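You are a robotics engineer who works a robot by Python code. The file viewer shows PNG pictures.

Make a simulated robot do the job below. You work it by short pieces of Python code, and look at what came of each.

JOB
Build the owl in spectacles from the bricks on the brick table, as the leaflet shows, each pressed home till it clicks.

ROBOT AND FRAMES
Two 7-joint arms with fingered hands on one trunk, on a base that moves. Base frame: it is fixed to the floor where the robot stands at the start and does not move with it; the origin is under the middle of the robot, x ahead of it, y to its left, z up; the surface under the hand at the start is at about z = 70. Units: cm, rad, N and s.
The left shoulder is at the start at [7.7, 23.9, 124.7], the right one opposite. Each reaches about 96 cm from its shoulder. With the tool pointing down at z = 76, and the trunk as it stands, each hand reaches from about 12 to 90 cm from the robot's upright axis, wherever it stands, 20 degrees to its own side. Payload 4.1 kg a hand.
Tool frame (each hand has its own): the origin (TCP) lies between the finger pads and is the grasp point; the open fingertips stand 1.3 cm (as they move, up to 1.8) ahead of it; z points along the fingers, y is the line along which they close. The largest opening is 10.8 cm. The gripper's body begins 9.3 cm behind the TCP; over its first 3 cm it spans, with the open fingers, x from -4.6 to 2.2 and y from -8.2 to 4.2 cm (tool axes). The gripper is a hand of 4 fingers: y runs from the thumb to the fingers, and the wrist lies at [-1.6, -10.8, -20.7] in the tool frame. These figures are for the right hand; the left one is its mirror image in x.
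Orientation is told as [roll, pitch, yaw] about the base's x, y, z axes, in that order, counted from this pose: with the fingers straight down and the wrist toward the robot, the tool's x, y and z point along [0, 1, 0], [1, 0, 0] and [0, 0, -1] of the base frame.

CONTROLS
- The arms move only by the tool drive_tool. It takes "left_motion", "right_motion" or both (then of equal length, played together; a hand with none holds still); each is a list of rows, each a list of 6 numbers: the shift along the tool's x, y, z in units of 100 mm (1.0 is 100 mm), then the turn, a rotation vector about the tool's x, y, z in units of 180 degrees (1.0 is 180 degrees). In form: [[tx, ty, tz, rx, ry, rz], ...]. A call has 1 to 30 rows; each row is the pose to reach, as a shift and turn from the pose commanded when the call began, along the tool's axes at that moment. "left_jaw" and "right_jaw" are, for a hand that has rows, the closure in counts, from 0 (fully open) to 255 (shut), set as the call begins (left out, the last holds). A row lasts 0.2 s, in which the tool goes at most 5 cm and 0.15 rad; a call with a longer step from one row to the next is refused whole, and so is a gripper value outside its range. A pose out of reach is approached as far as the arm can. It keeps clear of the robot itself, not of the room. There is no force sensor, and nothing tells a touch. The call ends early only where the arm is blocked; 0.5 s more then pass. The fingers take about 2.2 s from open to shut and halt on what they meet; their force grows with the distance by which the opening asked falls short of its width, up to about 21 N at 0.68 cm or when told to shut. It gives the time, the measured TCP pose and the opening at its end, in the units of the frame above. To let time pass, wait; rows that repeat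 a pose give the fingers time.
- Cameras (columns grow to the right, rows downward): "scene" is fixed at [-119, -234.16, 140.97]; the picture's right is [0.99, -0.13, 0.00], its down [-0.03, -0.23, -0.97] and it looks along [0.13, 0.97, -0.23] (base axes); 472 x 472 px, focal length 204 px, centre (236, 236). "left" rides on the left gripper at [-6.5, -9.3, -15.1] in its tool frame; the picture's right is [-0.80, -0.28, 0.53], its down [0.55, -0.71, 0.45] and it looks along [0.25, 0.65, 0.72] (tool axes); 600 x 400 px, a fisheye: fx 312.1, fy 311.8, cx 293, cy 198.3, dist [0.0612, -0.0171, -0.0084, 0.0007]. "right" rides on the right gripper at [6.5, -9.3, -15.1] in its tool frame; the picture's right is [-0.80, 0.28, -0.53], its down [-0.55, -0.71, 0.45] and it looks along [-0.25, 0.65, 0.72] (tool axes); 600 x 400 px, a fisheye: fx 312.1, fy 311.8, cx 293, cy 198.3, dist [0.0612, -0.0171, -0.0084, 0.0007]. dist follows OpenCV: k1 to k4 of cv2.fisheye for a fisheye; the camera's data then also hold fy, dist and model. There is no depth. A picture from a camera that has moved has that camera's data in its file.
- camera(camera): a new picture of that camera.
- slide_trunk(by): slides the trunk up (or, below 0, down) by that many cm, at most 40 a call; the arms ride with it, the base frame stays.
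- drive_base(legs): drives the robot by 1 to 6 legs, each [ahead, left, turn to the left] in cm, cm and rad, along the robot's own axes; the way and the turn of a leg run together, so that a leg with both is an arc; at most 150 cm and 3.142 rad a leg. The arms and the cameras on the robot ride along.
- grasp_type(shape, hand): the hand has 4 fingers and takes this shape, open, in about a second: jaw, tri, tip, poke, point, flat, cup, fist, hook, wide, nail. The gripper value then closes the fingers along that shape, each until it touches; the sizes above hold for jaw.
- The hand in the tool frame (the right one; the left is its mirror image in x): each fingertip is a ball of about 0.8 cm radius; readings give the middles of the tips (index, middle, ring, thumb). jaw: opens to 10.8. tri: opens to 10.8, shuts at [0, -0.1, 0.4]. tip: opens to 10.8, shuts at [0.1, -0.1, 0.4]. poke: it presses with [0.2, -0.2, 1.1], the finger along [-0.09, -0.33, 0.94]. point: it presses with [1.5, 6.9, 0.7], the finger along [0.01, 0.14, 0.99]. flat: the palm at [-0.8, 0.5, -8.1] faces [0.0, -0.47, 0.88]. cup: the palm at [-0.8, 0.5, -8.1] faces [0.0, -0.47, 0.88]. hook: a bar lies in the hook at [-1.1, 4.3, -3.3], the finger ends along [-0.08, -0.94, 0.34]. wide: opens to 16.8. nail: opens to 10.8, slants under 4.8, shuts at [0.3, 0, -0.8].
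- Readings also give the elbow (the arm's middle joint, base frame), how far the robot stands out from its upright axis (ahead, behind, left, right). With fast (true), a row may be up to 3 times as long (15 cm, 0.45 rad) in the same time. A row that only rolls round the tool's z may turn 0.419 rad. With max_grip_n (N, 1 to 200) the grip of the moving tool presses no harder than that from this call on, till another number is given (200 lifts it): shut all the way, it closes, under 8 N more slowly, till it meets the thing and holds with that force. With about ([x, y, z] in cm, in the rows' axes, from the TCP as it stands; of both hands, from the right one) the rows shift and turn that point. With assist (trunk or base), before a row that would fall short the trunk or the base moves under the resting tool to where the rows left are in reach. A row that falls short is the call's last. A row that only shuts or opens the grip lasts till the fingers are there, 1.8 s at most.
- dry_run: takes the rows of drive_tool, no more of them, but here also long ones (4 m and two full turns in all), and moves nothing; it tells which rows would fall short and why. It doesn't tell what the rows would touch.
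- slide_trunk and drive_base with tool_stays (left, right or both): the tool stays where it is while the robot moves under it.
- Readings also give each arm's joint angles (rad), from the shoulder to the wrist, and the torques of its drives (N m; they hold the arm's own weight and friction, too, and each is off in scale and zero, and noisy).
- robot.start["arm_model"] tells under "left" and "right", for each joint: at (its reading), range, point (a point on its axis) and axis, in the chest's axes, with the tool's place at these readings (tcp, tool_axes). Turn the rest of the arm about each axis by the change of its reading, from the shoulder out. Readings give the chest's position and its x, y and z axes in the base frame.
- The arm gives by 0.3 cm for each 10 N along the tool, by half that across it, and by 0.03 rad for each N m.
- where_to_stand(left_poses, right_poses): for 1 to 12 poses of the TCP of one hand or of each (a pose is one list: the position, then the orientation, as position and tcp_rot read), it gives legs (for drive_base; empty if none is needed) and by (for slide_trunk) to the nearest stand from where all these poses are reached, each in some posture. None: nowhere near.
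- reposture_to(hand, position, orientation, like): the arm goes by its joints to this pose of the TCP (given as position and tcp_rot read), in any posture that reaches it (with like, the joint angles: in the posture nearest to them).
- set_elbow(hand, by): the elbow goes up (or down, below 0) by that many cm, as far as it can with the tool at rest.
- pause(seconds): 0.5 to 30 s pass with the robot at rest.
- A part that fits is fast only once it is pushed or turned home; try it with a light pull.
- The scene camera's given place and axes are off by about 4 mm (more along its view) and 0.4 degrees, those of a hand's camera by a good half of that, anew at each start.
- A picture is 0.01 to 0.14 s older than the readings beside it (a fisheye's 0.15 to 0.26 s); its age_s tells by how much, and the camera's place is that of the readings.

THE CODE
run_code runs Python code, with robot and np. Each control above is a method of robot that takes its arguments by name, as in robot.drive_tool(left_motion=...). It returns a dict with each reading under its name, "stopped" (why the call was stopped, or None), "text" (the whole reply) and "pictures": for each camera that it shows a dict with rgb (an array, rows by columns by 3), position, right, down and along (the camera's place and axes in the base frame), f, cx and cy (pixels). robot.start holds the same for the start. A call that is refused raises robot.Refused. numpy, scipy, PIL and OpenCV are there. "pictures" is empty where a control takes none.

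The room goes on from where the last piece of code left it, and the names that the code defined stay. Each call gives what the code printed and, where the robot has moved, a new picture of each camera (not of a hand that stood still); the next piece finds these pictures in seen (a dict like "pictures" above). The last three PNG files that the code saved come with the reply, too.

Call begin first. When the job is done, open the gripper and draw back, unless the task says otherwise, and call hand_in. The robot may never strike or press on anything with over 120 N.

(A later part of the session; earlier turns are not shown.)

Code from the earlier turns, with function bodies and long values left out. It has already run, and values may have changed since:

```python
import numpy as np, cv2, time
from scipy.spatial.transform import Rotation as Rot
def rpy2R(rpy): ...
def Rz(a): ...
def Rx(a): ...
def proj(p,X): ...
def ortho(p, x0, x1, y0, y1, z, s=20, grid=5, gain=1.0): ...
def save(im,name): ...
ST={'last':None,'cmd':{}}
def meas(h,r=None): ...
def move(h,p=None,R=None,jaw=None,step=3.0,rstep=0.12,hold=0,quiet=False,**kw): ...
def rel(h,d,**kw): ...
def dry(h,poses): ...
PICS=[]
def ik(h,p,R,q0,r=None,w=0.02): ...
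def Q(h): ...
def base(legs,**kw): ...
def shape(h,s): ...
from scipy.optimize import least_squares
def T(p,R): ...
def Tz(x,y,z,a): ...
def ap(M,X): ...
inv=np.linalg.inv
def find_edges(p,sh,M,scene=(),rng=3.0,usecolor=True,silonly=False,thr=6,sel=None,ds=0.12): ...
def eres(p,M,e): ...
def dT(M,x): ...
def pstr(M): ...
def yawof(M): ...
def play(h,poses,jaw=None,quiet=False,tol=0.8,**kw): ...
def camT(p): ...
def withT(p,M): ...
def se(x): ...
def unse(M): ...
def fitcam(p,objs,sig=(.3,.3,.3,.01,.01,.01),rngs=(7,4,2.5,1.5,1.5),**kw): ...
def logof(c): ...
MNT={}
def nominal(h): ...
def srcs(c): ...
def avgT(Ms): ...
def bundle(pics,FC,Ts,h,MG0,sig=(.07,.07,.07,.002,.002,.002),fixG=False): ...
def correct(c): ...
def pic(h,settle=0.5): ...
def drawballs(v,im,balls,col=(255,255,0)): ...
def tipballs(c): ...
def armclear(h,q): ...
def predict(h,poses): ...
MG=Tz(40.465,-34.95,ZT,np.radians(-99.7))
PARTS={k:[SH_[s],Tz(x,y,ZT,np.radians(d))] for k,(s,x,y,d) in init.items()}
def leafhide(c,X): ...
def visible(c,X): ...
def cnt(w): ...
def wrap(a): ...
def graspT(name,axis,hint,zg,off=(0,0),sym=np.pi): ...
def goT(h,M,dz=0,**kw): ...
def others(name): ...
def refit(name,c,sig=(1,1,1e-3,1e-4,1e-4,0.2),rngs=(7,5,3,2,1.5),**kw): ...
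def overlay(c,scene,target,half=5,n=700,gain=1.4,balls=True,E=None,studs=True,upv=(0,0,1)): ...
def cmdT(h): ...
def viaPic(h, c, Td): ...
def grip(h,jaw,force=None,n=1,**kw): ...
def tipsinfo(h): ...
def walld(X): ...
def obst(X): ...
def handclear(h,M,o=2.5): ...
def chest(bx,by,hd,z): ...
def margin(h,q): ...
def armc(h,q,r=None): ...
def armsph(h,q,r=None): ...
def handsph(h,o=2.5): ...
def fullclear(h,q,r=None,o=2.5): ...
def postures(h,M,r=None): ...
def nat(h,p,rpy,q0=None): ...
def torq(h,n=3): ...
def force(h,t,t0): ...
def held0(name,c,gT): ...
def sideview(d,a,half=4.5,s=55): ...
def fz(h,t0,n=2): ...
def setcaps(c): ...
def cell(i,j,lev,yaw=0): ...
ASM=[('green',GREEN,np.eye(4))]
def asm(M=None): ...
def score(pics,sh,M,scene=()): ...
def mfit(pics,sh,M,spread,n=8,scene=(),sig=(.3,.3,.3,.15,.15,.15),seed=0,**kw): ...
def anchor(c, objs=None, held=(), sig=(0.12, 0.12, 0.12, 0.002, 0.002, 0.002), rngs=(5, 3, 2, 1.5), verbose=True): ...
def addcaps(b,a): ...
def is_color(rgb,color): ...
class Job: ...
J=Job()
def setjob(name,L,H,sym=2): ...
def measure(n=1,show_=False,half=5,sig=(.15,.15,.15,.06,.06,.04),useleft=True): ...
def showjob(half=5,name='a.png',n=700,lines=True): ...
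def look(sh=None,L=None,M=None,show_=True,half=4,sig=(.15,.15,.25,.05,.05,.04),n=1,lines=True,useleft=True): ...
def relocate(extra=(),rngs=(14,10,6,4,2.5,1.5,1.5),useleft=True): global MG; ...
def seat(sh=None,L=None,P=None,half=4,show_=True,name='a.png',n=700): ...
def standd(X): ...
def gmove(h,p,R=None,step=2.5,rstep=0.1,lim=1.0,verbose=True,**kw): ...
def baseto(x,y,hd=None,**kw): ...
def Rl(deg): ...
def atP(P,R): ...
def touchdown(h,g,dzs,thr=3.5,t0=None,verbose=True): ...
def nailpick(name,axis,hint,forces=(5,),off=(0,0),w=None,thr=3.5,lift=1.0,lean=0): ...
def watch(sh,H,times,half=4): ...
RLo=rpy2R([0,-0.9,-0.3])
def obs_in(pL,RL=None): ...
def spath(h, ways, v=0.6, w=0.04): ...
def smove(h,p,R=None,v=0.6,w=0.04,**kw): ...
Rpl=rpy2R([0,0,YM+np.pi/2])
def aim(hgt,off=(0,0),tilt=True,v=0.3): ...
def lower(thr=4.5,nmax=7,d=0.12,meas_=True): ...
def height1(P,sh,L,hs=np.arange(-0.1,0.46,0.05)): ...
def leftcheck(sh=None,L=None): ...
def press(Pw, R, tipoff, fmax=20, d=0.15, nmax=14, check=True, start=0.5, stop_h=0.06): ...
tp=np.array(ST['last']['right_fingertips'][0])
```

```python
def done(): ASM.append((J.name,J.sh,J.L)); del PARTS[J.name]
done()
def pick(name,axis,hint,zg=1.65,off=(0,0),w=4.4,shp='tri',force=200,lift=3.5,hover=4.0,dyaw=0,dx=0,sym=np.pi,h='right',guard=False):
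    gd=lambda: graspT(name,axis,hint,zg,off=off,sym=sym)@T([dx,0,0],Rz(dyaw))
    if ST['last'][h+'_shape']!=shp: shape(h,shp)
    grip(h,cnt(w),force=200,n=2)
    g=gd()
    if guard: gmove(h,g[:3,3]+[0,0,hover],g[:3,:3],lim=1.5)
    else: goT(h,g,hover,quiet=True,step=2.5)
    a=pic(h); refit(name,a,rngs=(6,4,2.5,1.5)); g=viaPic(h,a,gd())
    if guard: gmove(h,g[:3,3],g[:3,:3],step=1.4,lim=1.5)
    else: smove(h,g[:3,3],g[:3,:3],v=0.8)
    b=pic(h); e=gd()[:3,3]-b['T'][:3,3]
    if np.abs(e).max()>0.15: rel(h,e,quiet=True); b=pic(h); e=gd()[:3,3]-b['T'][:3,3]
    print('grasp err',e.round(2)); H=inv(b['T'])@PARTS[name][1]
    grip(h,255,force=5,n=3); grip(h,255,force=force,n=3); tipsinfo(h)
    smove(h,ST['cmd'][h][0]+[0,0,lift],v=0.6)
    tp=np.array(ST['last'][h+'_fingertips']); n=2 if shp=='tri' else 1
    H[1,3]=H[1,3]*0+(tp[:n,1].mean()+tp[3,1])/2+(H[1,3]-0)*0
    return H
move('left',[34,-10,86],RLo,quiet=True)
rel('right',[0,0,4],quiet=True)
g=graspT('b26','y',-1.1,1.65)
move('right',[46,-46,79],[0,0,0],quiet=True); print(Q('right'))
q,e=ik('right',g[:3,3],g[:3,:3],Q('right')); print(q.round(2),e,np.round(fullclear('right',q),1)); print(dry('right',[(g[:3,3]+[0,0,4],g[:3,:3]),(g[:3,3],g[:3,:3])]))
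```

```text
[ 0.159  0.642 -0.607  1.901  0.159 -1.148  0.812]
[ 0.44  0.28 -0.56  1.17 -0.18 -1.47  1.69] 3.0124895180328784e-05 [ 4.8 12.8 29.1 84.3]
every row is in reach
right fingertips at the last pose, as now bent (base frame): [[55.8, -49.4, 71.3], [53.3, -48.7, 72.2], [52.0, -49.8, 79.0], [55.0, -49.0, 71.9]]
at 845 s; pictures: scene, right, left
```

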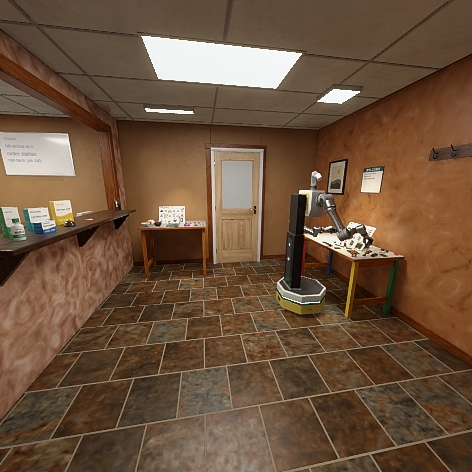

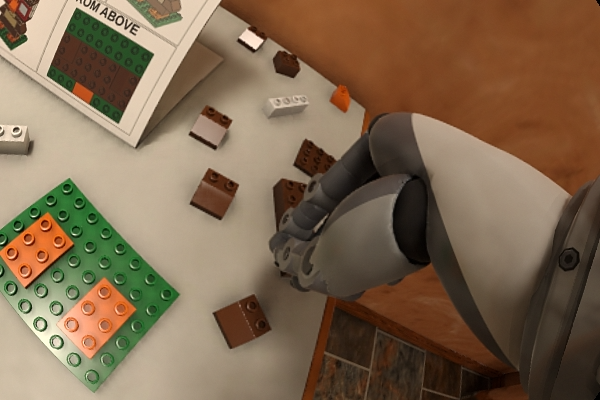

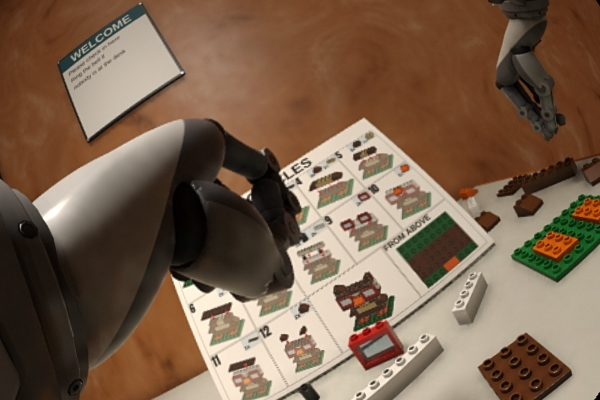

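```python
H=pick('b26','y',-1.1,guard=True); print(pstr(H))
YM=yawof(MG)+np.pi/2; L=cell(3.5,2.5,2); tgt=MG@L
gmove('right',[50,-45,76],[0,0,-0.7],lim=1.5,step=3,rstep=0.12)
smove('right',tgt[:3,3]+[0,0,3.6],[0,0,YM],v=1.2,w=0.06); print(Q('right')); tipsinfo('right')
obs_in([39,-20,80])
setjob('b26',L,H); measure(show_=True,half=7)
```

```text
right [ 54.59 -48.91  75.92] [ 0.415  0.227 -0.422  1.295 -0.267 -1.559  1.557] [ 6.8 13.4 29.4 87.4]
fit [54.570 -48.900 70.000 | 0.0 -0.0 27.15] n 192 med 0.07 sd [0.008 0.007 0.001 0.    0.    0.002]
right [ 54.65 -48.99  71.57] [ 0.419  0.208 -0.447  1.154 -0.284 -1.442  1.611] [ 4.7 12.5 29.1 84.4]
grasp err [-0.07  0.02  0.04]
w 2.62 [[0.88, 2.08, 0.32], [-1.02, 2.14, 0.4], [-2.73, -0.4, -7.18], [-0.14, -2.11, 0.32]]
[-0.045 0.000 1.607 | -179.9 0.1 -0.01]
right [ 49.94 -45.09  76.15] [ 0.26   0.318 -0.545  1.588 -0.218 -1.457  1.312] [11.2 16.8 32.6 86.3]
[ 0.089  0.363 -0.771  1.845 -0.262 -1.339  1.121]
w 2.61 [[1.07, 2.12, 0.43], [-0.88, 2.12, 0.45], [-2.73, -0.4, -7.18], [-0.14, -2.11, 0.32]]
left [ 39.05 -20.06  80.02] [ 0.038  0.339 -0.988  1.506 -1.712 -0.705  2.054] [-0.15, 15.56, 92.12] [14.3 20.3 44.8 74.3]
 anchor right shift at model [-0.052 -0.018  0.166] rot [ 0.05 -0.06 -0.28] n 418 med 0.26
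 anchor left shift at model [-0.07   0.036 -0.014] rot [ 0.03  0.   -0.02] n 416 med 0.15
fit [40.413 -35.195 73.383 | -0.1 -0.7 79.57] n 327 med 0.29 sd [0.022 0.013 0.011 0.003 0.006 0.005]
  off XYZ [0.251 0.175 2.102] rot deg [0.1 0.7 3.2] | in hand [-0.224 0.176 1.721 | -179.7 0.8 -3.30] n 327
at 871 s; pictures: scene, right, left, a.png
```

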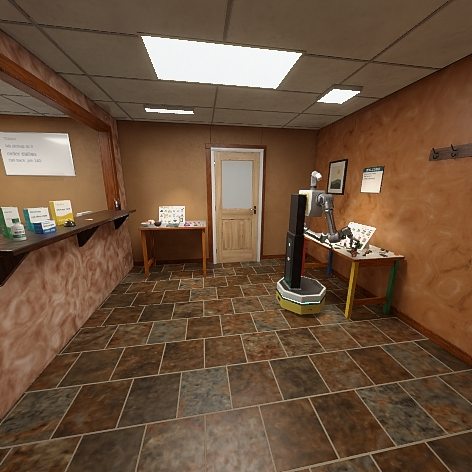

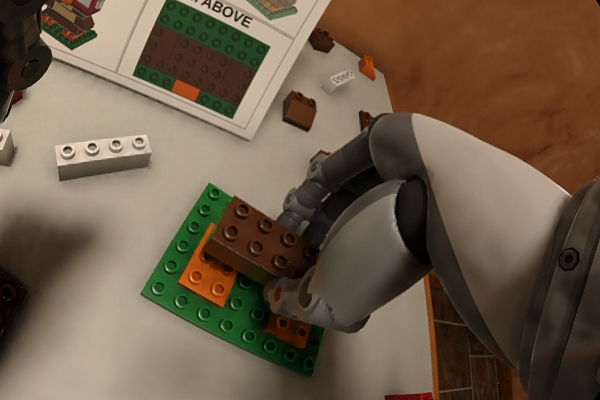

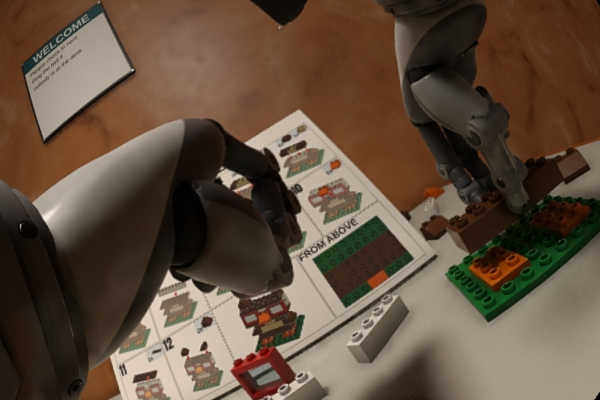

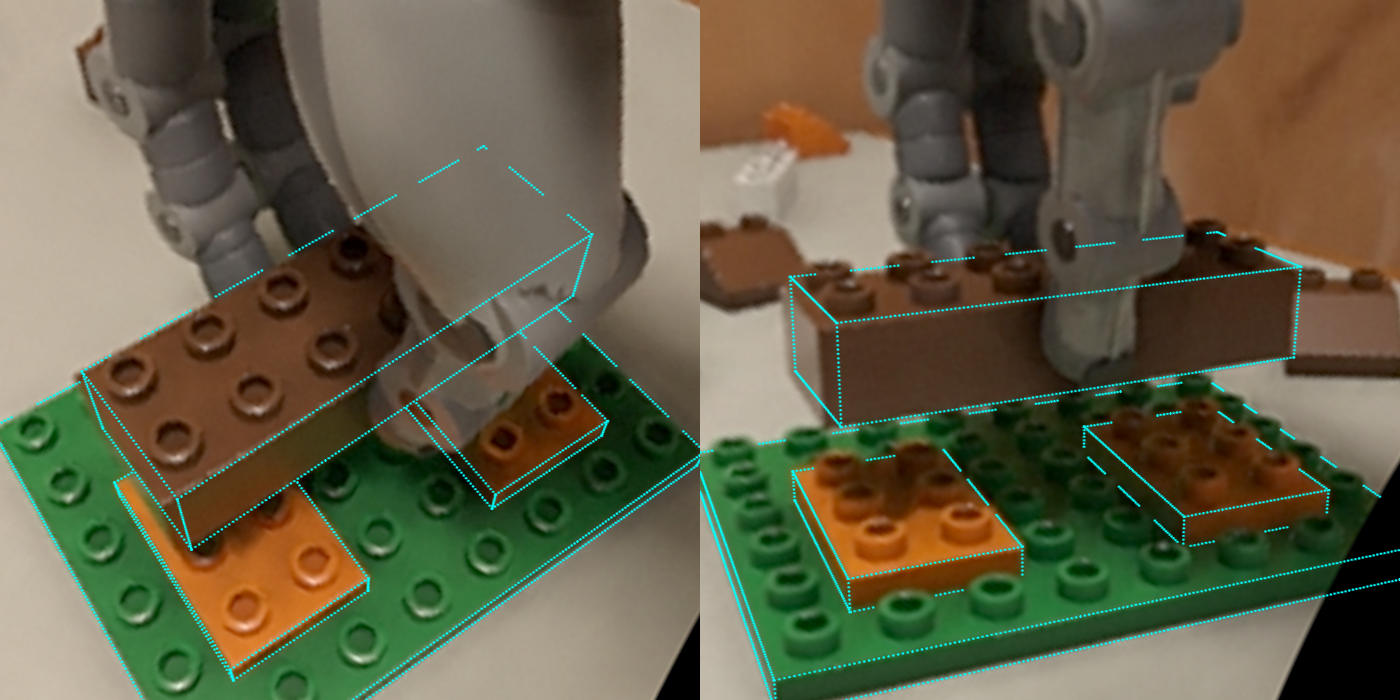

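```python
def edgerep(P,sh,M,scene,rng=2.0):
    for p in P:
        e=find_edges(p,sh,M,scene,rng=rng); r=eres(p,M,e)/np.maximum(e['w'],1e-9); out=[]
        for k in np.unique(e['K'][:,0]) if len(r) else []:
            m=e['K'][:,0]==k; i,j,_,_=sh.E[k]; mid=(sh.V[i]+sh.V[j])/2
            if m.sum()>=3: out.append('%s%s n%d r%.2f w%.1f'%(mid.round(1),'S' if e['K'][m,1][0] else '',m.sum(),np.median(r[m]),e['w'][m].mean()))
        print(' ',p['hand'],' | '.join(out))
sc=asm()
edgerep(J.P,J.sh,J.Mh,sc)
for i,(s,M) in enumerate(sc): print(ASM[i][0]); edgerep(J.P,s,M,sc[:i]+sc[i+1:]+[(J.sh,J.Mh)])
for p in J.P:
    M1=mfit([p],J.sh,J.Mh,(.1,.1,.1,.01,.01,.02),n=5,scene=sc,sig=(.3,.3,.3,.03,.03,.05)); print(pstr(inv(J.P[0]['T'])@M1))
```

```text
right [ 0.  -1.6  1.9]S n30 r0.49 w0.7 | [ 4.8 -1.6  1. ]S n11 r-0.56 w0.6 | [0.  1.6 0. ]S n22 r0.73 w0.8 | [4.8 0.  0. ]S n20 r0.06 w0.7 | [0.  1.6 1.9] n31 r0.25 w0.9 | [4.8 0.  1.9] n8 r-0.57 w0.5 | [4.8 1.6 1. ] n3 r0.82 w0.5
  left [-4.8  0.   1.9]S n14 r0.15 w0.9 | [-4.8  1.6  1. ]S n14 r0.93 w0.9 | [ 0.  -1.6  1.9]S n27 r0.27 w0.7 | [ 4.8 -1.6  1. ]S n5 r-0.22 w0.7 | [0.  1.6 0. ]S n64 r0.02 w0.8 | [4.8 0.  0. ]S n9 r0.09 w1.0 | [0.  1.6 1.9] n53 r-0.33 w0.6 | [4.8 0.  1.9] n23 r-0.51 w0.7
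green
  right [-6.4 -4.8  0.3]S n3 r0.65 w1.0 | [-6.4  0.   0.6]S n78 r-0.15 w1.0 | [ 0.  -4.8  0. ]S n104 r-0.01 w0.9 | [ 0.  -4.8  0.6] n81 r-0.94 w0.6 | [ 6.4 -4.8  0.3]S n3 r0.67 w0.7 | [0.  4.8 0.6]S n13 r0.27 w1.0 | [6.4 0.  0.6]S n16 r-0.21 w0.9
  left [-6.4 -4.8  0.3] n3 r-1.04 w1.0 | [-6.4  0.   0. ]S n78 r-0.02 w1.0 | [-6.4  0.   0.6] n5 r-0.45 w0.5 | [-6.4  4.8  0.3]S n3 r-0.30 w1.0 | [ 0.  -4.8  0. ]S n78 r0.17 w1.0 | [ 0.  -4.8  0.6] n81 r0.36 w0.8 | [0.  4.8 0.6]S n40 r0.04 w0.9 | [6.4 0.  0.6]S n22 r-0.10 w1.0
oA
  right [-1.6  0.   0.6]S n20 r0.25 w1.0 | [-1.6  2.4  0.3]S n3 r1.00 w1.0 | [ 1.6 -2.4  0.3]S n3 r0.59 w1.0 | [0.  2.4 0. ]S n24 r-0.04 w1.0 | [1.6 0.  0. ]S n38 r1.20 w1.0 | [0.  2.4 0.6] n21 r0.22 w0.9
  left [-1.6  0.   0.6]S n21 r0.05 w1.0 | [ 0.  -2.4  0.6]S n3 r-0.11 w1.0 | [ 1.6 -2.4  0.3]S n3 r1.51 w1.0 | [0.  2.4 0. ]S n5 r0.30 w0.9 | [1.6 0.  0. ]S n14 r0.75 w0.8 | [0.  2.4 0.6] n24 r0.16 w1.0
oB
  right [-1.6  2.4  0.3]S n3 r0.87 w1.0 | [0.  2.4 0. ]S n6 r0.98 w0.8 | [0.  2.4 0.6] n3 r-1.51 w0.4
  left [-1.6  0.   0.6]S n14 r0.08 w0.9 | [0.  2.4 0.6] n14 r-1.03 w0.4
fit [40.447 -35.057 73.286 | -1.4 1.6 76.61] n 106 med 0.12 sd [0.05  0.02  0.076 0.018 0.007 0.011]
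[-0.082 0.175 1.818 | 179.0 -1.5 -0.35]
fit [40.919 -35.589 73.186 | -1.4 0.2 78.15] n 195 med 0.17 sd [0.069 0.054 0.03  0.004 0.007 0.011]
[-0.487 0.760 1.922 | 179.0 -0.1 -1.88]
at 871 s; pictures: none, as the robot has not moved
```

```python
lib7=r'''
PXB={'right':0.2,'left':0.05}
def segw(e,sh,contact_bottom):
    # each 2.5 cm piece of an edge counts as one measurement
    if len(e['X'])==0: return np.zeros(0),np.zeros(0)
    k=e['K'][:,0]; W=np.zeros(len(k)); B=(e['K'][:,1]==1).astype(float)
    for kk in np.unique(k):
        m=k==kk; n=m.sum(); i,j,_,_=sh.E[kk]; s=0.33 if e['K'][m,1][0] else 0.45
        if contact_bottom and sh.V[i][2]==0 and sh.V[j][2]==0: s=0.9
        if sh.round: W[m]=1/(s*np.sqrt(10.)); continue
        W[m]=1/np.sqrt(min(n,21)*s*s+1.0)
    return W,B
def joint(P,part=None,H0=None,hsig=(.06,.07,.06,.015,.015,.02),msig=(.3,.3,.01),rngs=(4.5,3,2,1.5,1.5),inhand=True,csig=(.06,.06,.06,.0015,.0015,.0015),x0=None,verbose=False):
    # unknowns: each tool's pose error, the model's x, y, yaw, and the part's pose (in the right hand, or on the model)
    n=len(P); sig=np.r_[np.tile(csig,n),msig,hsig]; x=np.zeros(len(sig)) if x0 is None else x0.copy()
    def state(x):
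        Ts=[p['T']@se(x[6*i:6*i+6]) for i,p in enumerate(P)]; cams=[withT(p,Tt@MNT[p['hand']]) for p,Tt in zip(P,Ts)]
        m=x[6*n:6*n+3]; G=dT(MG,np.r_[m[0],m[1],0,0,0,m[2]]); Hn=None; Mp=None
        if part is not None:
            h=x[6*n+3:]; Hn=T(H0[:3,3]+h[:3],Rot.from_rotvec(h[3:]).as_matrix()@H0[:3,:3]); Mp=(Ts[0] if inhand else G)@Hn
        return Ts,cams,G,Hn,Mp
    for rg in rngs:
        Ts,cams,G,Hn,Mp=state(x); objs=asm(G)+([(part,Mp)] if part is not None else []); E=[]
        for ci,c in enumerate(cams):
            for oi,(s,M) in enumerate(objs):
                e=find_edges(c,s,M,objs[:oi]+objs[oi+1:],rng=rg)
                if len(e['X']): W,B=segw(e,s,oi>0 and (oi<len(ASM) or not inhand)); E.append((ci,oi,e,W,B*PXB[c['hand']]))
        def f(x):
            Ts,cams,G,Hn,Mp=state(x); R=[]; cc=max(0.6,rg/3.5)
            for ci,oi,e,W,B in E:
                M=G@ASM[oi][2] if oi<len(ASM) else Mp
                r=((proj(cams[ci],ap(M,e['X']))-e['uv'])*e['n']).sum(1)-B
                R.append(np.sign(r)*cc*np.sqrt(np.log1p((r/cc)**2))*W*e['w'])
            return np.concatenate(R+[x/sig])
        s=least_squares(f,x,x_scale=sig,max_nfev=8); x=s.x
    Ts,cams,G,Hn,Mp=state(x)
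    for c,Tt,p in zip(cams,Ts,P): c['T']=Tt
    sc=0; npart=0
    for ci,oi,e,W,B in E:
        M=G@ASM[oi][2] if oi<len(ASM) else Mp; r=((proj(cams[ci],ap(M,e['X']))-e['uv'])*e['n']).sum(1)-B; sc+=(e['w']*np.exp(-(r/0.6)**2)).sum()
        if oi==len(ASM): npart+=(np.abs(r)<0.6).sum()
    return dict(cams=cams,G=G,H=Hn,M=Mp,x=x,z=x/sig,score=sc,npart=npart,sig=sig)
def rightmask(b,a):
    # hide what the right hand covers in the left picture
    b['caps']=list(b['caps'])+list(a['caps']); return b
def grab(useleft=True):
    a=pic('right'); return [a]+([rightmask(pic('left',0),a)] if useleft else [])
def report(o,L,tag=''):
    G=o['G']; Md=G@L; J.err=G[:3,:3].T@(o['M'][:3,3]-Md[:3,3]); J.rot=np.degrees(G[:3,:3].T@Rot.from_matrix(o['M'][:3,:3]@Md[:3,:3].T).as_rotvec())
    print(' ',tag,'off',J.err.round(2),'rot',J.rot.round(1),'| dH',o['x'][-6:-3].round(2),np.degrees(o['x'][-3:]).round(1),'| dG',o['x'][-9:-7].round(2),np.degrees(o['x'][-7]).round(1),'| zmax %.1f n %d'%(np.abs(o['z'][:-9]).max(),o['npart']))
def measure(show_=False,half=5,useleft=True,P=None,**kw):
    global MG
    P=P or grab(useleft); o=joint(P,J.sh,J.H0,hsig=J.hsig,**kw); J.o=o; J.P=o['cams']; J.raw=P; J.Mh=o['M']; J.H=o['H']; report(o,J.L); MG=o['G']
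    if show_: showjob(half)
def setjob(name,L,H,sym=2,hsig=(.06,.07,.06,.015,.015,.02)):
    J.name=name; J.sh=PARTS[name][0]; J.H=H; J.H0=H; J.hsig=hsig
    Mh=T(*meas('right'))@H; d=wrap(yawof(Mh)-yawof(MG@L)); k=np.round(d/(2*np.pi/sym)) if sym>1 else 0
    J.L=L@Tz(0,0,0,k*2*np.pi/sym)
def onmodel(sh=None,L=None,P=None,show_=True,half=5,hs=(0.0,0.15,0.3),lines=True,name='a.png',msig=(.3,.3,.015)):
    # a part that sits on its studs: fit height and tilt only
    global MG
    sh=sh or J.sh; L=J.L if L is None else L; P=P or grab(); res=[]
    for h in hs:
        o=joint(P,sh,T([0,0,h],np.eye(3))@L,hsig=(.02,.02,.15,.04,.04,.005),inhand=False,msig=msig,rngs=(4,2.5,2,1.5)); res.append(o)
    o=max(res,key=lambda o:o['score']); J.o=o; J.P=o['cams']; J.raw=P; J.Mh=o['M']; report(o,L,'seat'); MG=o['G']
    V=sh.V[sh.V[:,2]==0]; dz=ap(o['H'],V)[:,2]-L[2,3]; print('   corner heights',dz.round(2) if not sh.round else (dz.min().round(2),dz.max().round(2)),[round(r['score']) for r in res])
    if show_:
        M=MG@L; save(np.hstack([overlay(p,(asm()+[(sh,M)]) if lines else [],M[:3,3]+[0,0,sh.h/2],half,700,balls=False,studs=False) for p in J.P]),name)
    return dz
'''
open('lib7.py','w').write(lib7); exec(lib7)
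setjob('b26',L,H); t=time.time(); measure(); print(time.time()-t)
aim(1.0); measure(); aim(0.65); measure(show_=True,half=7)
```

```text
off [0.02 0.07 2.12] rot [0.  0.6 0.9] | dH [0.06 0.03 0.02] [ 0.2  0.6 -1.2] | dG [0.05 0.01] 0.4 | zmax 1.4 n 251
4.8108930587768555
   off [ 0.13 -0.07  1.06] rot [ 0.1 -0.5 -0.2] | dH [0.05 0.02 0.03] [-0.  -0.1 -0.9] | dG [ 0.04 -0.  ] 0.1 | zmax 1.2 n 232
   off [-0.09  0.07  0.67] rot [-0.  -0.1 -0.3] | dH [0.05 0.01 0.03] [-0.  -0.1 -0.9] | dG [-0.03  0.01] 0.0 | zmax 1.2 n 208
at 875 s; pictures: scene, right, a.png
```

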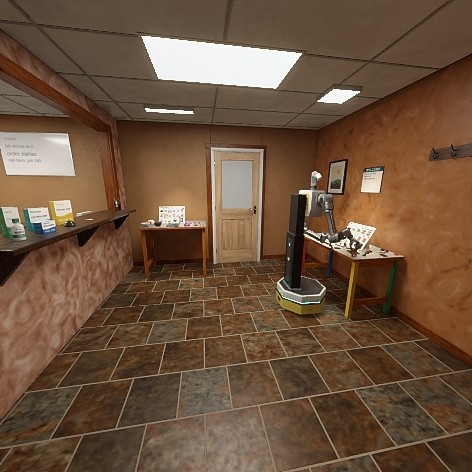

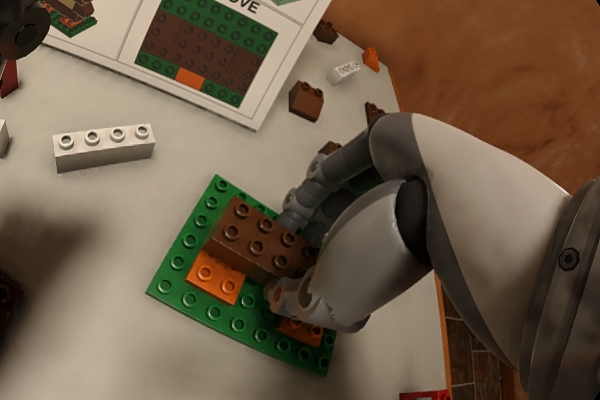

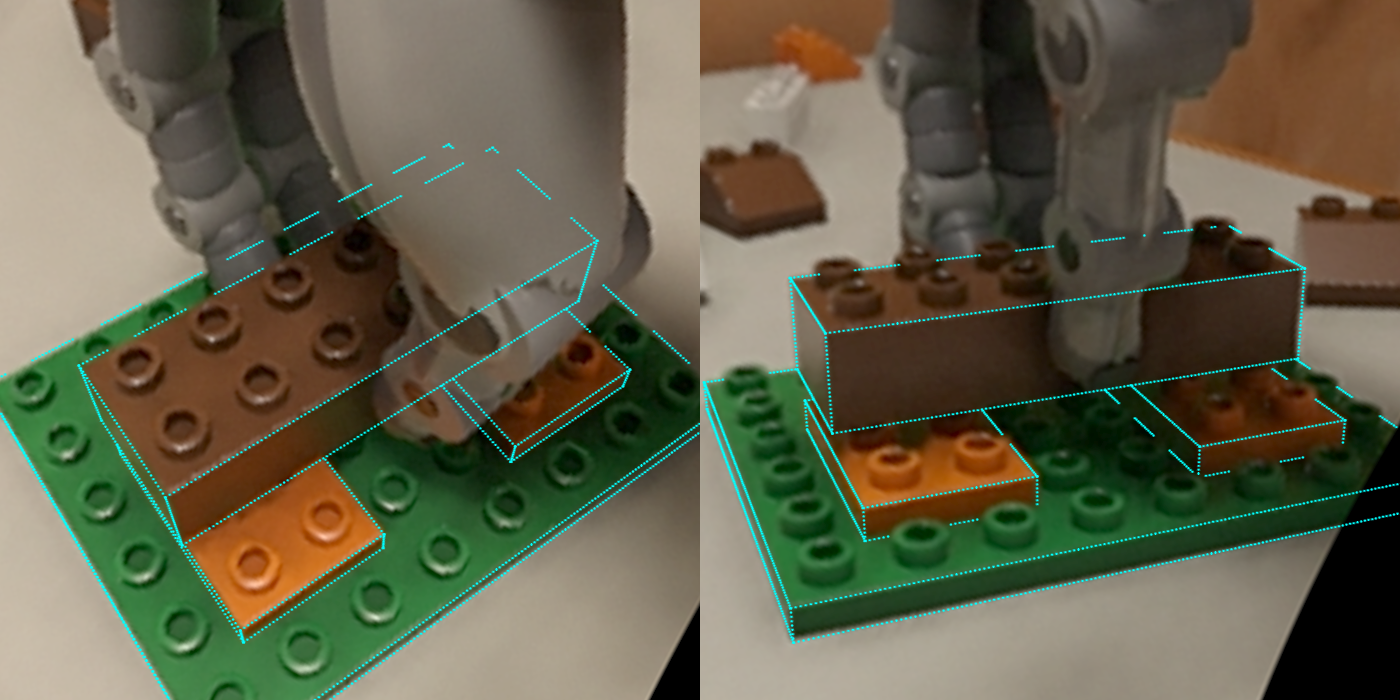

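```python
def trim(hgt,gain=0.65):
    e=J.err; aim(hgt,off=((1-gain)*e[0],(1-gain)*e[1]))
def push(fmax=26,d=0.14,nmax=12,stop_h=0.05,fmin_home=12):
    t0=torq('right',3); n=0; home=0
    for i in range(nmax):
        rel('right',[0,0,-d],quiet=True,tol=2.5); n+=1; F=fz('right',t0,2); print('F',F.round(1),end='')
        if F[2]>6: J.hsig=(.08,.08,.15,.03,.03,.025)
        measure(rngs=(3.5,2,1.5))
        if F[2]>6: J.H0=J.H
        if F[2]>3 and J.err[2]>0.385 and (np.abs(J.err[:2]).max()>0.1 or F[2]>7): print('  on top of the studs'); break
        if J.err[2]<stop_h and F[2]>fmin_home: home+=1
        if F[2]>fmax or home>=1: break
    J.t0=t0; J.F=F
trim(0.55); measure()
if np.abs(J.err[:2]).max()>0.08: trim(0.55); measure()
push(); showjob(7)
```

```text
off [0.03 0.02 0.55] rot [-0.1 -0.3 -0. ] | dH [0.06 0.01 0.03] [-0.  -0.3 -0.6] | dG [ 0.03 -0.05] -0.0 | zmax 0.8 n 227
F [-0.2 -0.2  0.5]   off [-0.01 -0.07  0.43] rot [-0.1 -0.3 -0.6] | dH [0.07 0.   0.03] [-0.  -0.3 -0.6] | dG [0.1  0.03] 0.5 | zmax 0.5 n 194
F [ 0.1 -0.1  4. ]   off [-0.01 -0.06  0.39] rot [-0.  -0.3 -0.6] | dH [0.07 0.02 0.02] [-0.1 -0.3 -0.6] | dG [0. 0.] 0.0 | zmax 0.5 n 207
F [-1.2 -0.3  7.6]   off [-0.01 -0.06  0.37] rot [ 0.2 -0.4 -0.6] | dH [ 0.07  0.01 -0.02] [-0.2 -0.4 -0.6] | dG [0.01 0.04] 0.0 | zmax 1.8 n 184
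F [-3.4 -0.6 13. ]   off [-0.02 -0.05  0.35] rot [ 0.4 -0.5 -0.6] | dH [-0.01 -0.   -0.03] [-0.1 -0.1  0. ] | dG [ 0.04 -0.01] 0.1 | zmax 1.6 n 205
F [-4.4  0.7 16.9]   off [-0.05 -0.05  0.34] rot [ 0.3 -0.5 -0.6] | dH [0.01 0.01 0.03] [ 0.1 -0.   0.2] | dG [-0.1  -0.02] -0.1 | zmax 0.9 n 217
F [-3.2  0.4 19.8]   off [-0.05 -0.04  0.32] rot [ 0.6 -0.5 -0.7] | dH [-0.01 -0.01 -0.03] [-0.3 -0.1  0.1] | dG [-0.02  0.02] -0.0 | zmax 0.8 n 209
F [-4.  -0.  22.3]   off [-0.04 -0.04  0.31] rot [ 0.7 -0.5 -0.7] | dH [-0.    0.01 -0.01] [-0.  -0.1 -0.1] | dG [0. 0.] -0.1 | zmax 0.8 n 212
F [-5.6 -0.3 26. ]   off [-0.04 -0.03  0.3 ] rot [ 0.6 -0.4 -0.4] | dH [0.01 0.02 0.01] [ 0.2  0.2 -0.3] | dG [0.06 0.  ] 0.1 | zmax 1.0 n 211
at 894 s; pictures: scene, right, a.png
```

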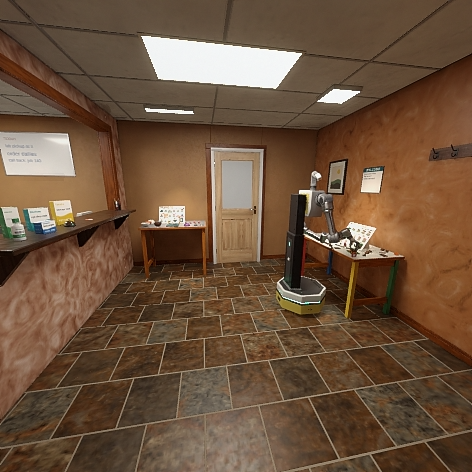

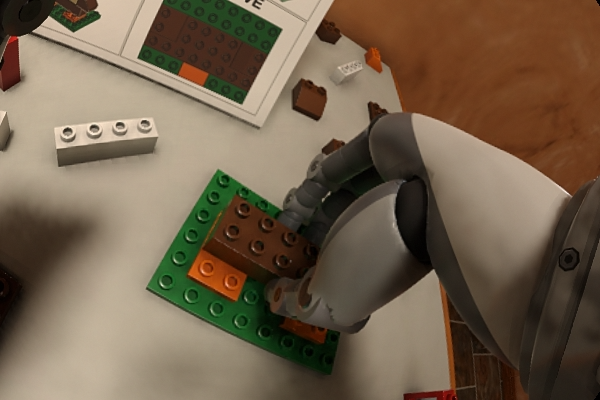

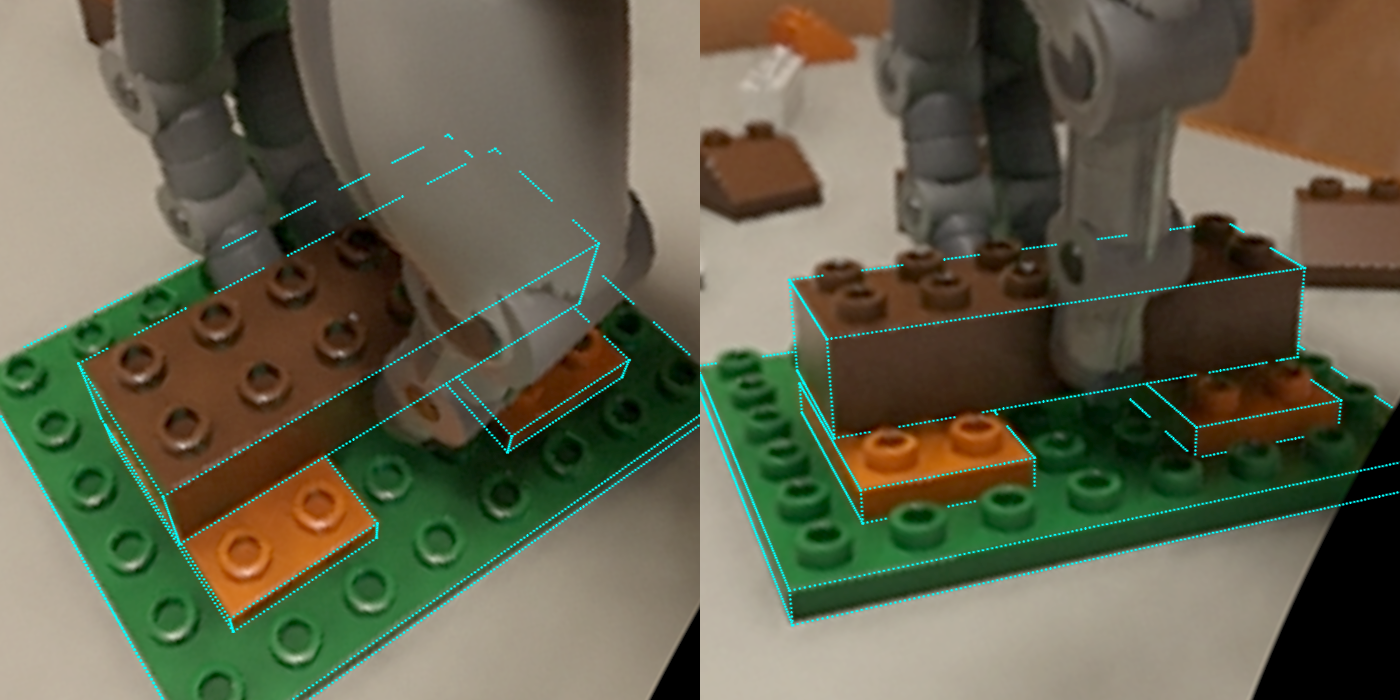

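```python
def push_more(fmax=45,d=0.14,nmax=8,stop_h=0.05):
    for i in range(nmax):
        rel('right',[0,0,-d],quiet=True,tol=3); F=fz('right',J.t0,2); print('F',F.round(1),end=''); measure(rngs=(5,3,2,1.5)); J.H0=J.H; J.F=F
        if F[2]>fmax or J.err[2]<stop_h: break
J.hsig=(.08,.08,.15,.03,.03,.025)
push_more(); tipsinfo('right'); showjob(7)
```

```text
F [-7.5 -0.8 29.2]   off [-0.02 -0.01  0.28] rot [ 0.5 -0.4 -0.1] | dH [-0.04 -0.01 -0.04] [ 0.1 -0.1 -0.2] | dG [0.02 0.  ] 0.0 | zmax 1.0 n 209
F [-6.9 -1.7 27.9]   off [0.02 0.   0.14] rot [ 0.4 -1.5  0.4] | dH [-0.07  0.01 -0.01] [ 0.1 -1.  -0.6] | dG [-0.06 -0.02] -0.0 | zmax 1.3 n 215
F [-9.5 -1.  31. ]   off [0.02 0.02 0.13] rot [ 0.4 -1.6  0.5] | dH [-0.01 -0.03 -0.04] [ 0.1 -0.1 -0.1] | dG [ 0.06 -0.  ] 0.0 | zmax 1.2 n 203
F [-8.6 -1.  32.1]   off [0.03 0.   0.01] rot [ 0.5 -0.3  0.1] | dH [ 0.01 -0.01 -0.06] [-0.   1.2  0.4] | dG [0.01 0.04] 0.1 | zmax 1.3 n 196
w 2.7 [[1.01, 1.98, 0.42], [-1.03, 2.01, 0.24], [-2.73, -0.4, -7.18], [-0.09, -2.16, 0.31]]
at 903 s; pictures: scene, right, a.png
```

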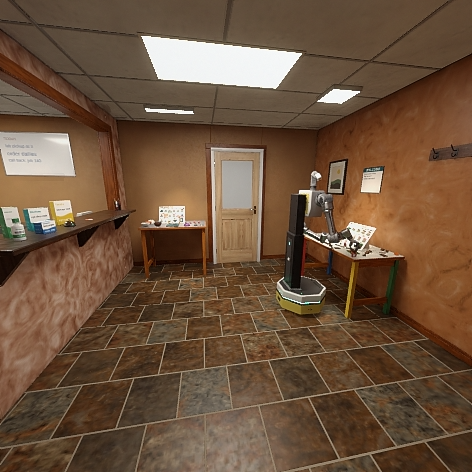

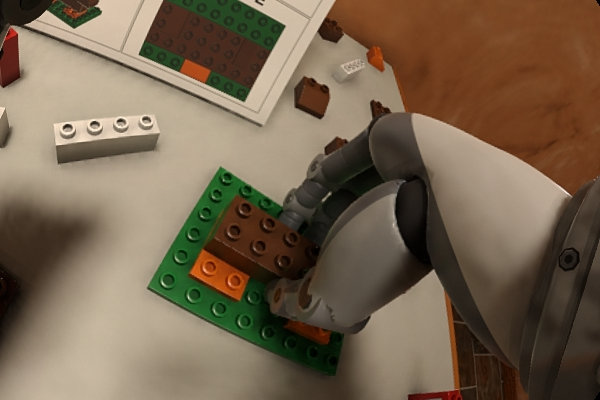

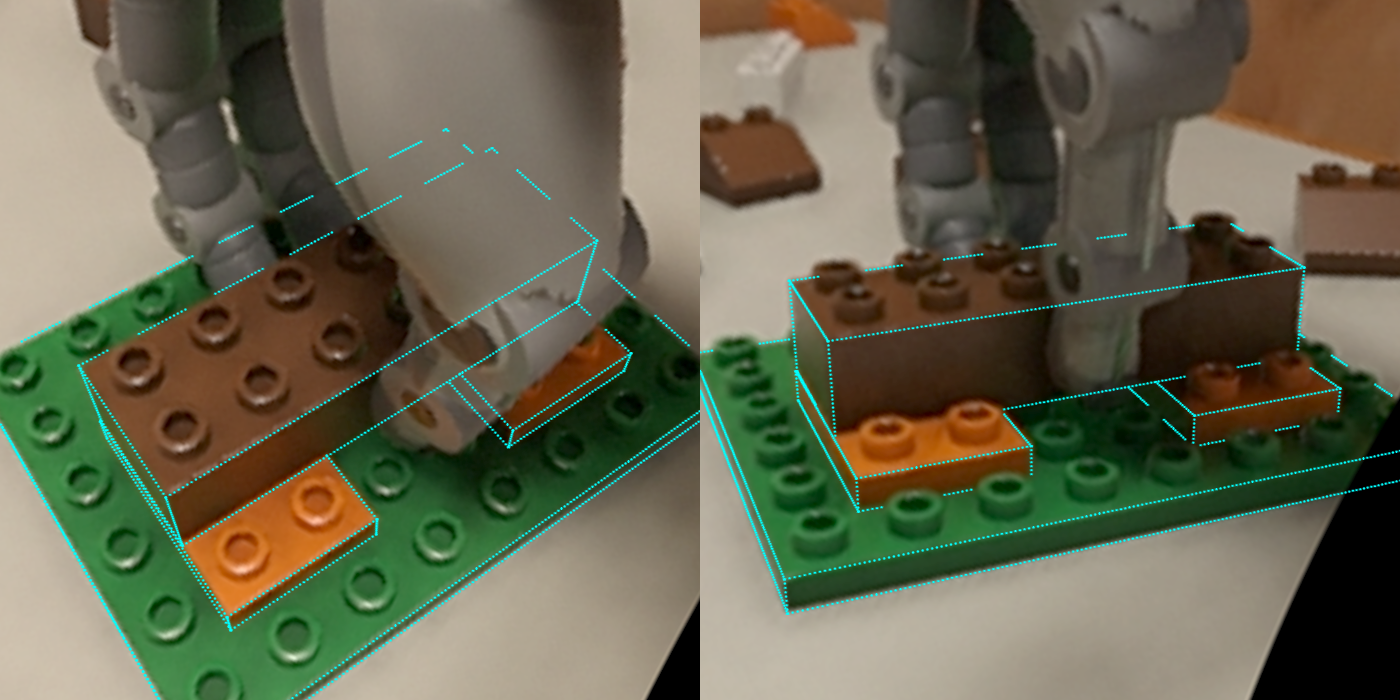

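```python
def unload():
    for i in range(6):
        F=fz('right',J.t0,1)
        if F[2]<3.5: break
        rel('right',[0,0,min(0.6,(F[2]-1.5)*0.03)],quiet=True,tol=3,step=0.3)
    print('unloaded',F.round(1))
def release(w,up_=3.5):
    unload(); grip('right',cnt(w),n=3); smove('right',ST['cmd']['right'][0]+[0,0,up_],v=0.8)
push_more(nmax=1); push_more(nmax=1)
release(4.2); onmodel(half=7)
```

```text
F [-9.  -0.8 34. ]   off [0.02 0.   0.01] rot [ 0.4 -0.2  0.2] | dH [ 0.01 -0.02 -0.1 ] [ 0.1  0.2 -0.2] | dG [-0.05 -0.06] -0.1 | zmax 1.2 n 201
F [-9.  -0.7 34.2]   off [ 0.02 -0.    0.02] rot [ 0.3 -0.1  0.3] | dH [-0.   -0.   -0.07] [0.1 0.  0. ] | dG [-0.    0.01] 0.0 | zmax 0.9 n 202
unloaded [-0.6 -0.1  0.8]
  seat off [ 0.   -0.01  0.01] rot [ 0.5 -0.1  0. ] | dH [ 0.   -0.01 -0.29] [ 0.5 -0.1  0. ] | dG [-0.25 -0.02] 0.6 | zmax 0.7 n 273
   corner heights [ 0.03  0.01  0.02 -0.01] [712, 714, 716]
at 917 s; pictures: scene, right, a.png
```

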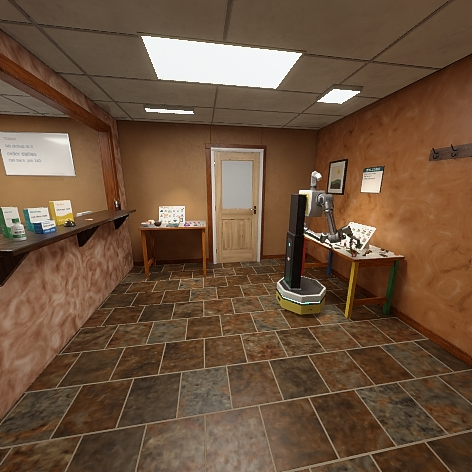

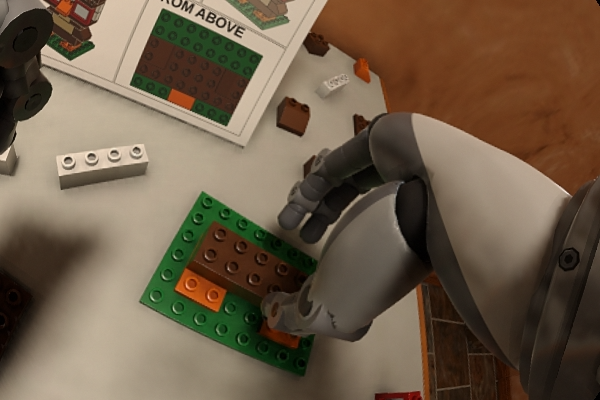

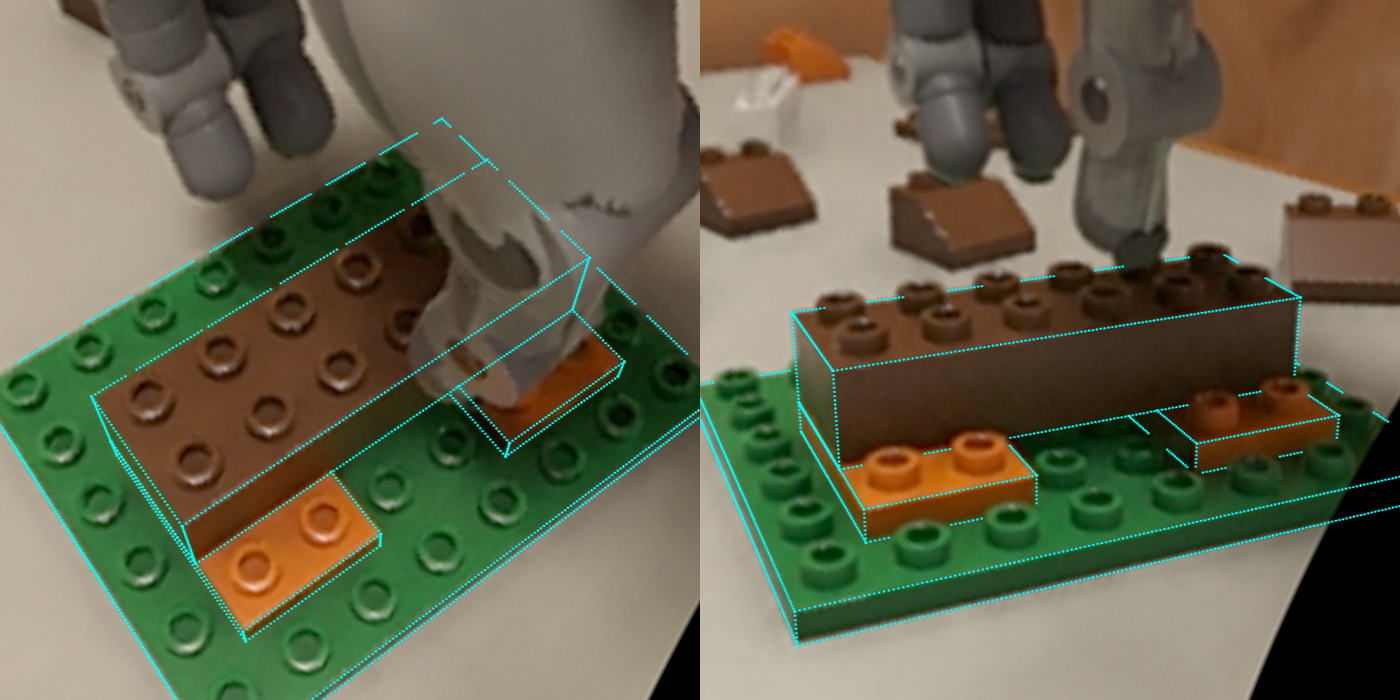

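```python
done()
cL=[c for c in PICS if c.get('hand')=='left' and abs(c['position'][1]-28.5)<1 and c['position'][0]<35][:1]
move('left',[36,-8,87],RLo,quiet=True); move('left',[32,8,92],[0,-0.5,-0.2],quiet=True); nat('left',[28,24,88],[0,0,-0.5],[-0.4,0.98,-0.18,2.27,0.4,-0.96,0.67])
move('right',[38,-42,84],quiet=True); move('right',[26,-58,88],[0,0,0],quiet=True); print(Q('right'))
base([[0,40,0]])
b=pic('left'); save(np.hstack([ortho(b,10,90,30,90,70,s=9),ortho(b,10,90,30,90,0,s=9,gain=1.6)]),'a.png')
for k,gk in (('t24',graspT('t24','x',-1.3,1.65)),('kB',T(PARTS['kB'][1][:3,3]+[0,0,1.6],rpy2R([0,0,-1.1])))):
    for B in [(12,30,-0.6,125),(14,28,-0.9,125)]:
        print(k,B)
        for o in postures('left',gk,chest(*B))[:6]: print('   ',*o)
```

```text
nat [-0.46  1.36 -0.24  2.29  0.78 -0.57  0.3 ] 0.0
None [-0.466  1.368 -0.241  2.285  0.775 -0.557  0.298] [-10.44, 42.46, 121.83]
left t=923 p [27.9  23.97 87.93] rpy [-0.004, 0.003, -0.501] err [0. 0. 0.] [0. 0. 0.] w 0.0
[-0.49   1.025 -0.237  2.438  0.25  -1.021  0.829]
None [-10.08, 21.84, -0.001] [27.93, 64.62, 87.98] [26.27, -17.38, 88.15]
t24 (12, 30, -0.6, 125)
    [ 0.72  0.23 -0.66  1.01  0.7  -0.84 -0.13] 0.63 [-0.5  5.5  2.2 88. ] [57. 33. 98.]
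    [ 0.87  0.41 -1.17  1.06  0.92 -0.61  0.19] 0.81 [ 0.8  5.5  2.2 87.7] [ 63.  34. 104.]
    [ 1.24  0.43 -2.19  0.91  0.19  0.06  1.77] 0.38 [ 5.7  5.5  2.2 84.3] [ 66.  29. 114.]
    [ 1.24  0.43 -2.18  0.88  0.09  0.08  1.86] 0.39 [ 5.7  5.5  2.2 84.4] [ 66.  30. 113.]
    [ 1.01  0.47 -1.5   1.08  1.01 -0.44  0.41] 0.87 [ 1.6  5.5  2.2 86.8] [ 65.  34. 108.]
    [ 1.44  0.26 -2.35  0.93  2.81 -0.03 -0.55] 0.05 [ 1.7  5.5  2.2 87.7] [ 63.  22. 119.]
t24 (14, 28, -0.9, 125)
    [ 0.38  0.63 -0.6   1.5   0.62 -0.85  0.19] 1.02 [ 1.9  5.5  2.2 87.7] [64. 37. 97.]
    [ 0.64  0.9  -1.2   1.5   0.6  -0.54  0.71] 1.01 [ 4.   5.5  2.2 85.7] [ 72.  36. 106.]
    [ 0.99  0.96 -1.86  1.4   0.08 -0.24  1.63] 0.7 [ 5.7  5.5  2.2 84.2] [ 75.  31. 115.]
    [ 1.05  0.94 -1.97  1.35 -0.13 -0.18  1.91] 0.6 [ 5.7  5.5  2.  84.5] [ 75.  29. 116.]
    [ 0.6   0.88 -1.13  1.5   0.61 -0.57  0.65] 1.01 [ 3.7  5.5  2.2 85.9] [ 71.  36. 105.]
    [ 1.46  0.66 -2.46  1.44  2.81  0.32 -0.51] 0.05 [ 2.5  5.5  2.2 87.8] [ 71.  15. 124.]
kB (12, 30, -0.6, 125)
    [ 0.44  0.48 -0.7   1.5   0.5  -0.91  0.25] 0.89 [ 3.2  7.   3.5 86.4] [56. 47. 95.]
    [ 0.68  0.72 -1.21  1.51  0.52 -0.66  0.72] 1.0 [ 4.2  7.   3.5 85.6] [ 64.  49. 103.]
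    [ 1.08  0.78 -1.92  1.44  0.15 -0.35  1.6 ] 0.65 [ 4.2  7.   3.5 84.2] [ 70.  43. 114.]
    [ 1.17  0.76 -2.09  1.39 -0.06 -0.29  1.94] 0.48 [ 4.2  7.   3.5 84.5] [ 70.  41. 116.]
    [ 0.66  0.71 -1.18  1.51  0.52 -0.67  0.69] 1.0 [ 4.2  7.   3.5 85.7] [ 64.  49. 103.]
    [ 1.25  0.71 -1.94  1.23 -2.22  0.22 -2.18] 0.62 [ 4.2  7.   3.1 87.5] [ 70.  38. 118.]
kB (14, 28, -0.9, 125)
    [ 0.07  0.78 -0.53  1.8   0.42 -0.85  0.48] 0.71 [ 4.2  7.   3.5 86.4] [61. 49. 97.]
    [ 0.3   1.07 -1.01  1.78  0.27 -0.63  1.02] 0.73 [ 4.2  7.   3.5 84.8] [ 69.  48. 106.]
    [ 0.72  1.19 -1.66  1.71 -0.11 -0.46  1.74] 0.8 [ 4.2  7.   3.4 84.2] [ 75.  43. 115.]
    [ 0.92  1.18 -1.95  1.67 -0.33 -0.43  2.1 ] 0.61 [ 4.2  7.   2.5 84.8] [ 76.  39. 118.]
    [ 0.85  1.19 -1.52  1.63 -2.63  0.43 -1.97] 0.23 [ 4.2  7.   1.5 87.4] [ 76.  40. 117.]
at 931 s; pictures: scene, right, left, a.png
```

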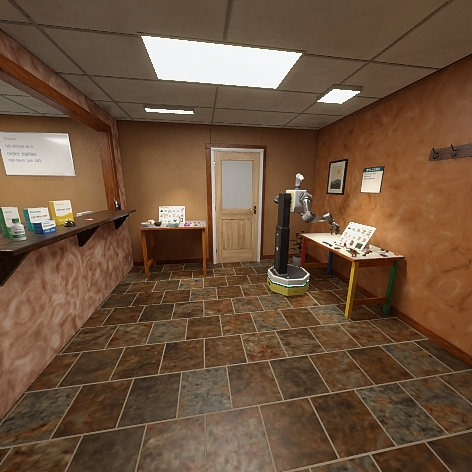

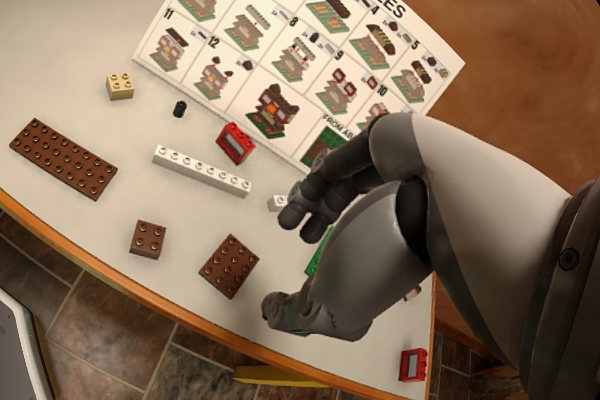

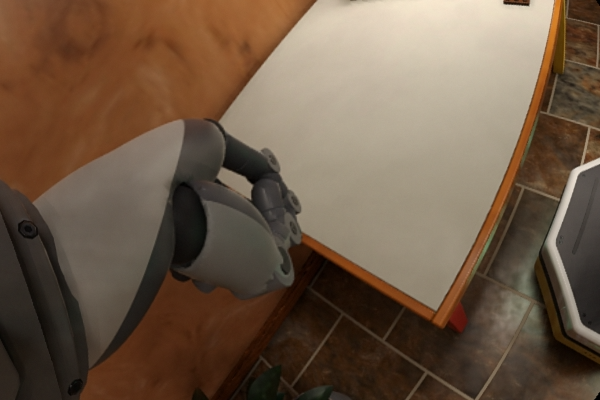

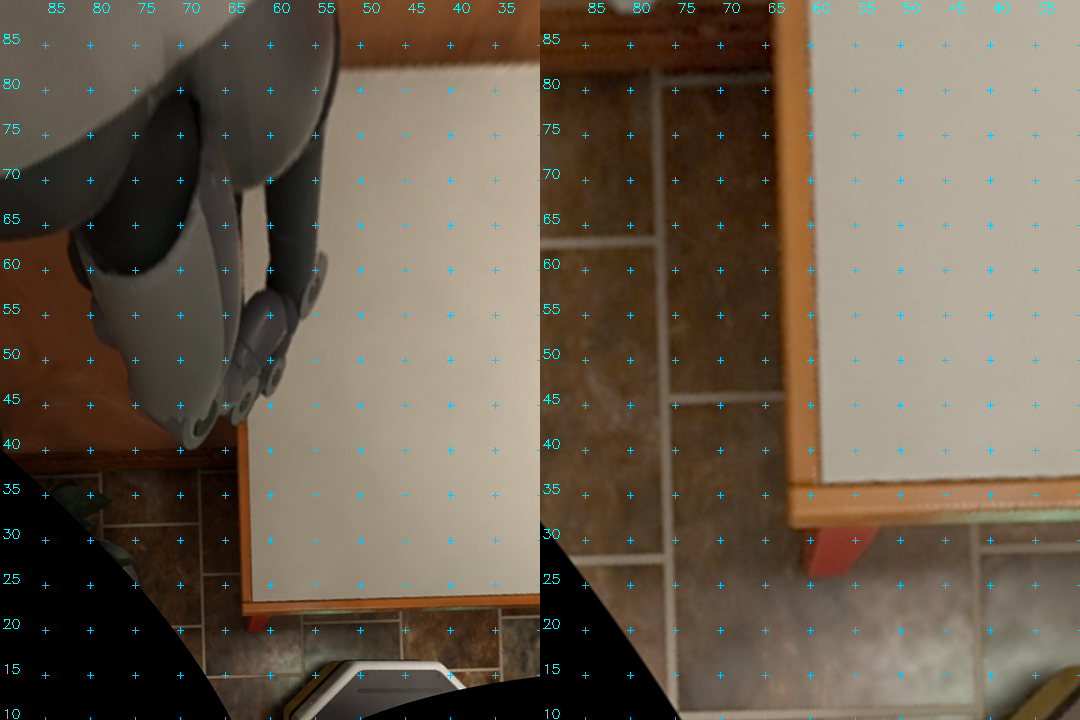

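```python
base([[0,0,-0.85]]); baseto(13,24)
shape('left','tip'); grip('left',cnt(3.2),force=200,n=2)
print(Q('left'),ST['last']['left_elbow'],np.round(fullclear('left',Q('left')),1))
gmove('left',[73,17,79],[0,0,-1.2],lim=1.5)
a=pic('left'); refit('kB',a); refit('t24',a)
save(overlay(a,[PARTS['kB'],PARTS['t24']],[77,2,71],9,700,balls=False),'a.png')
```

```text
None [-10.54, 21.83, -0.852] [46.92, 21.3, 88.06] [-15.91, -31.71, 88.2]
None [13.28, 24.25, -0.844] [70.87, 23.78, 87.98] [8.23, -29.29, 88.19]
[-0.468  1.379 -0.236  2.286  0.784 -0.553  0.3  ] [59.54, 64.4, 121.65] [ 10.7  20.6   9.3 103.6]
left [72.97 16.98 79.  ] [-0.187  1.018 -0.433  2.053  0.565 -0.73   0.354] [10.1 13.7  7.  94.4]
fit [76.667 6.937 70.000 | -0.0 0.0 -0.00] n 50 med 0.19 sd [0.02  0.025 0.001 0.    0.    0.   ]
fit [78.654 -5.554 70.000 | 0.0 -0.0 -74.25] n 195 med 0.11 sd [0.011 0.017 0.001 0.    0.    0.004]
at 943 s; pictures: scene, right, left, a.png
```

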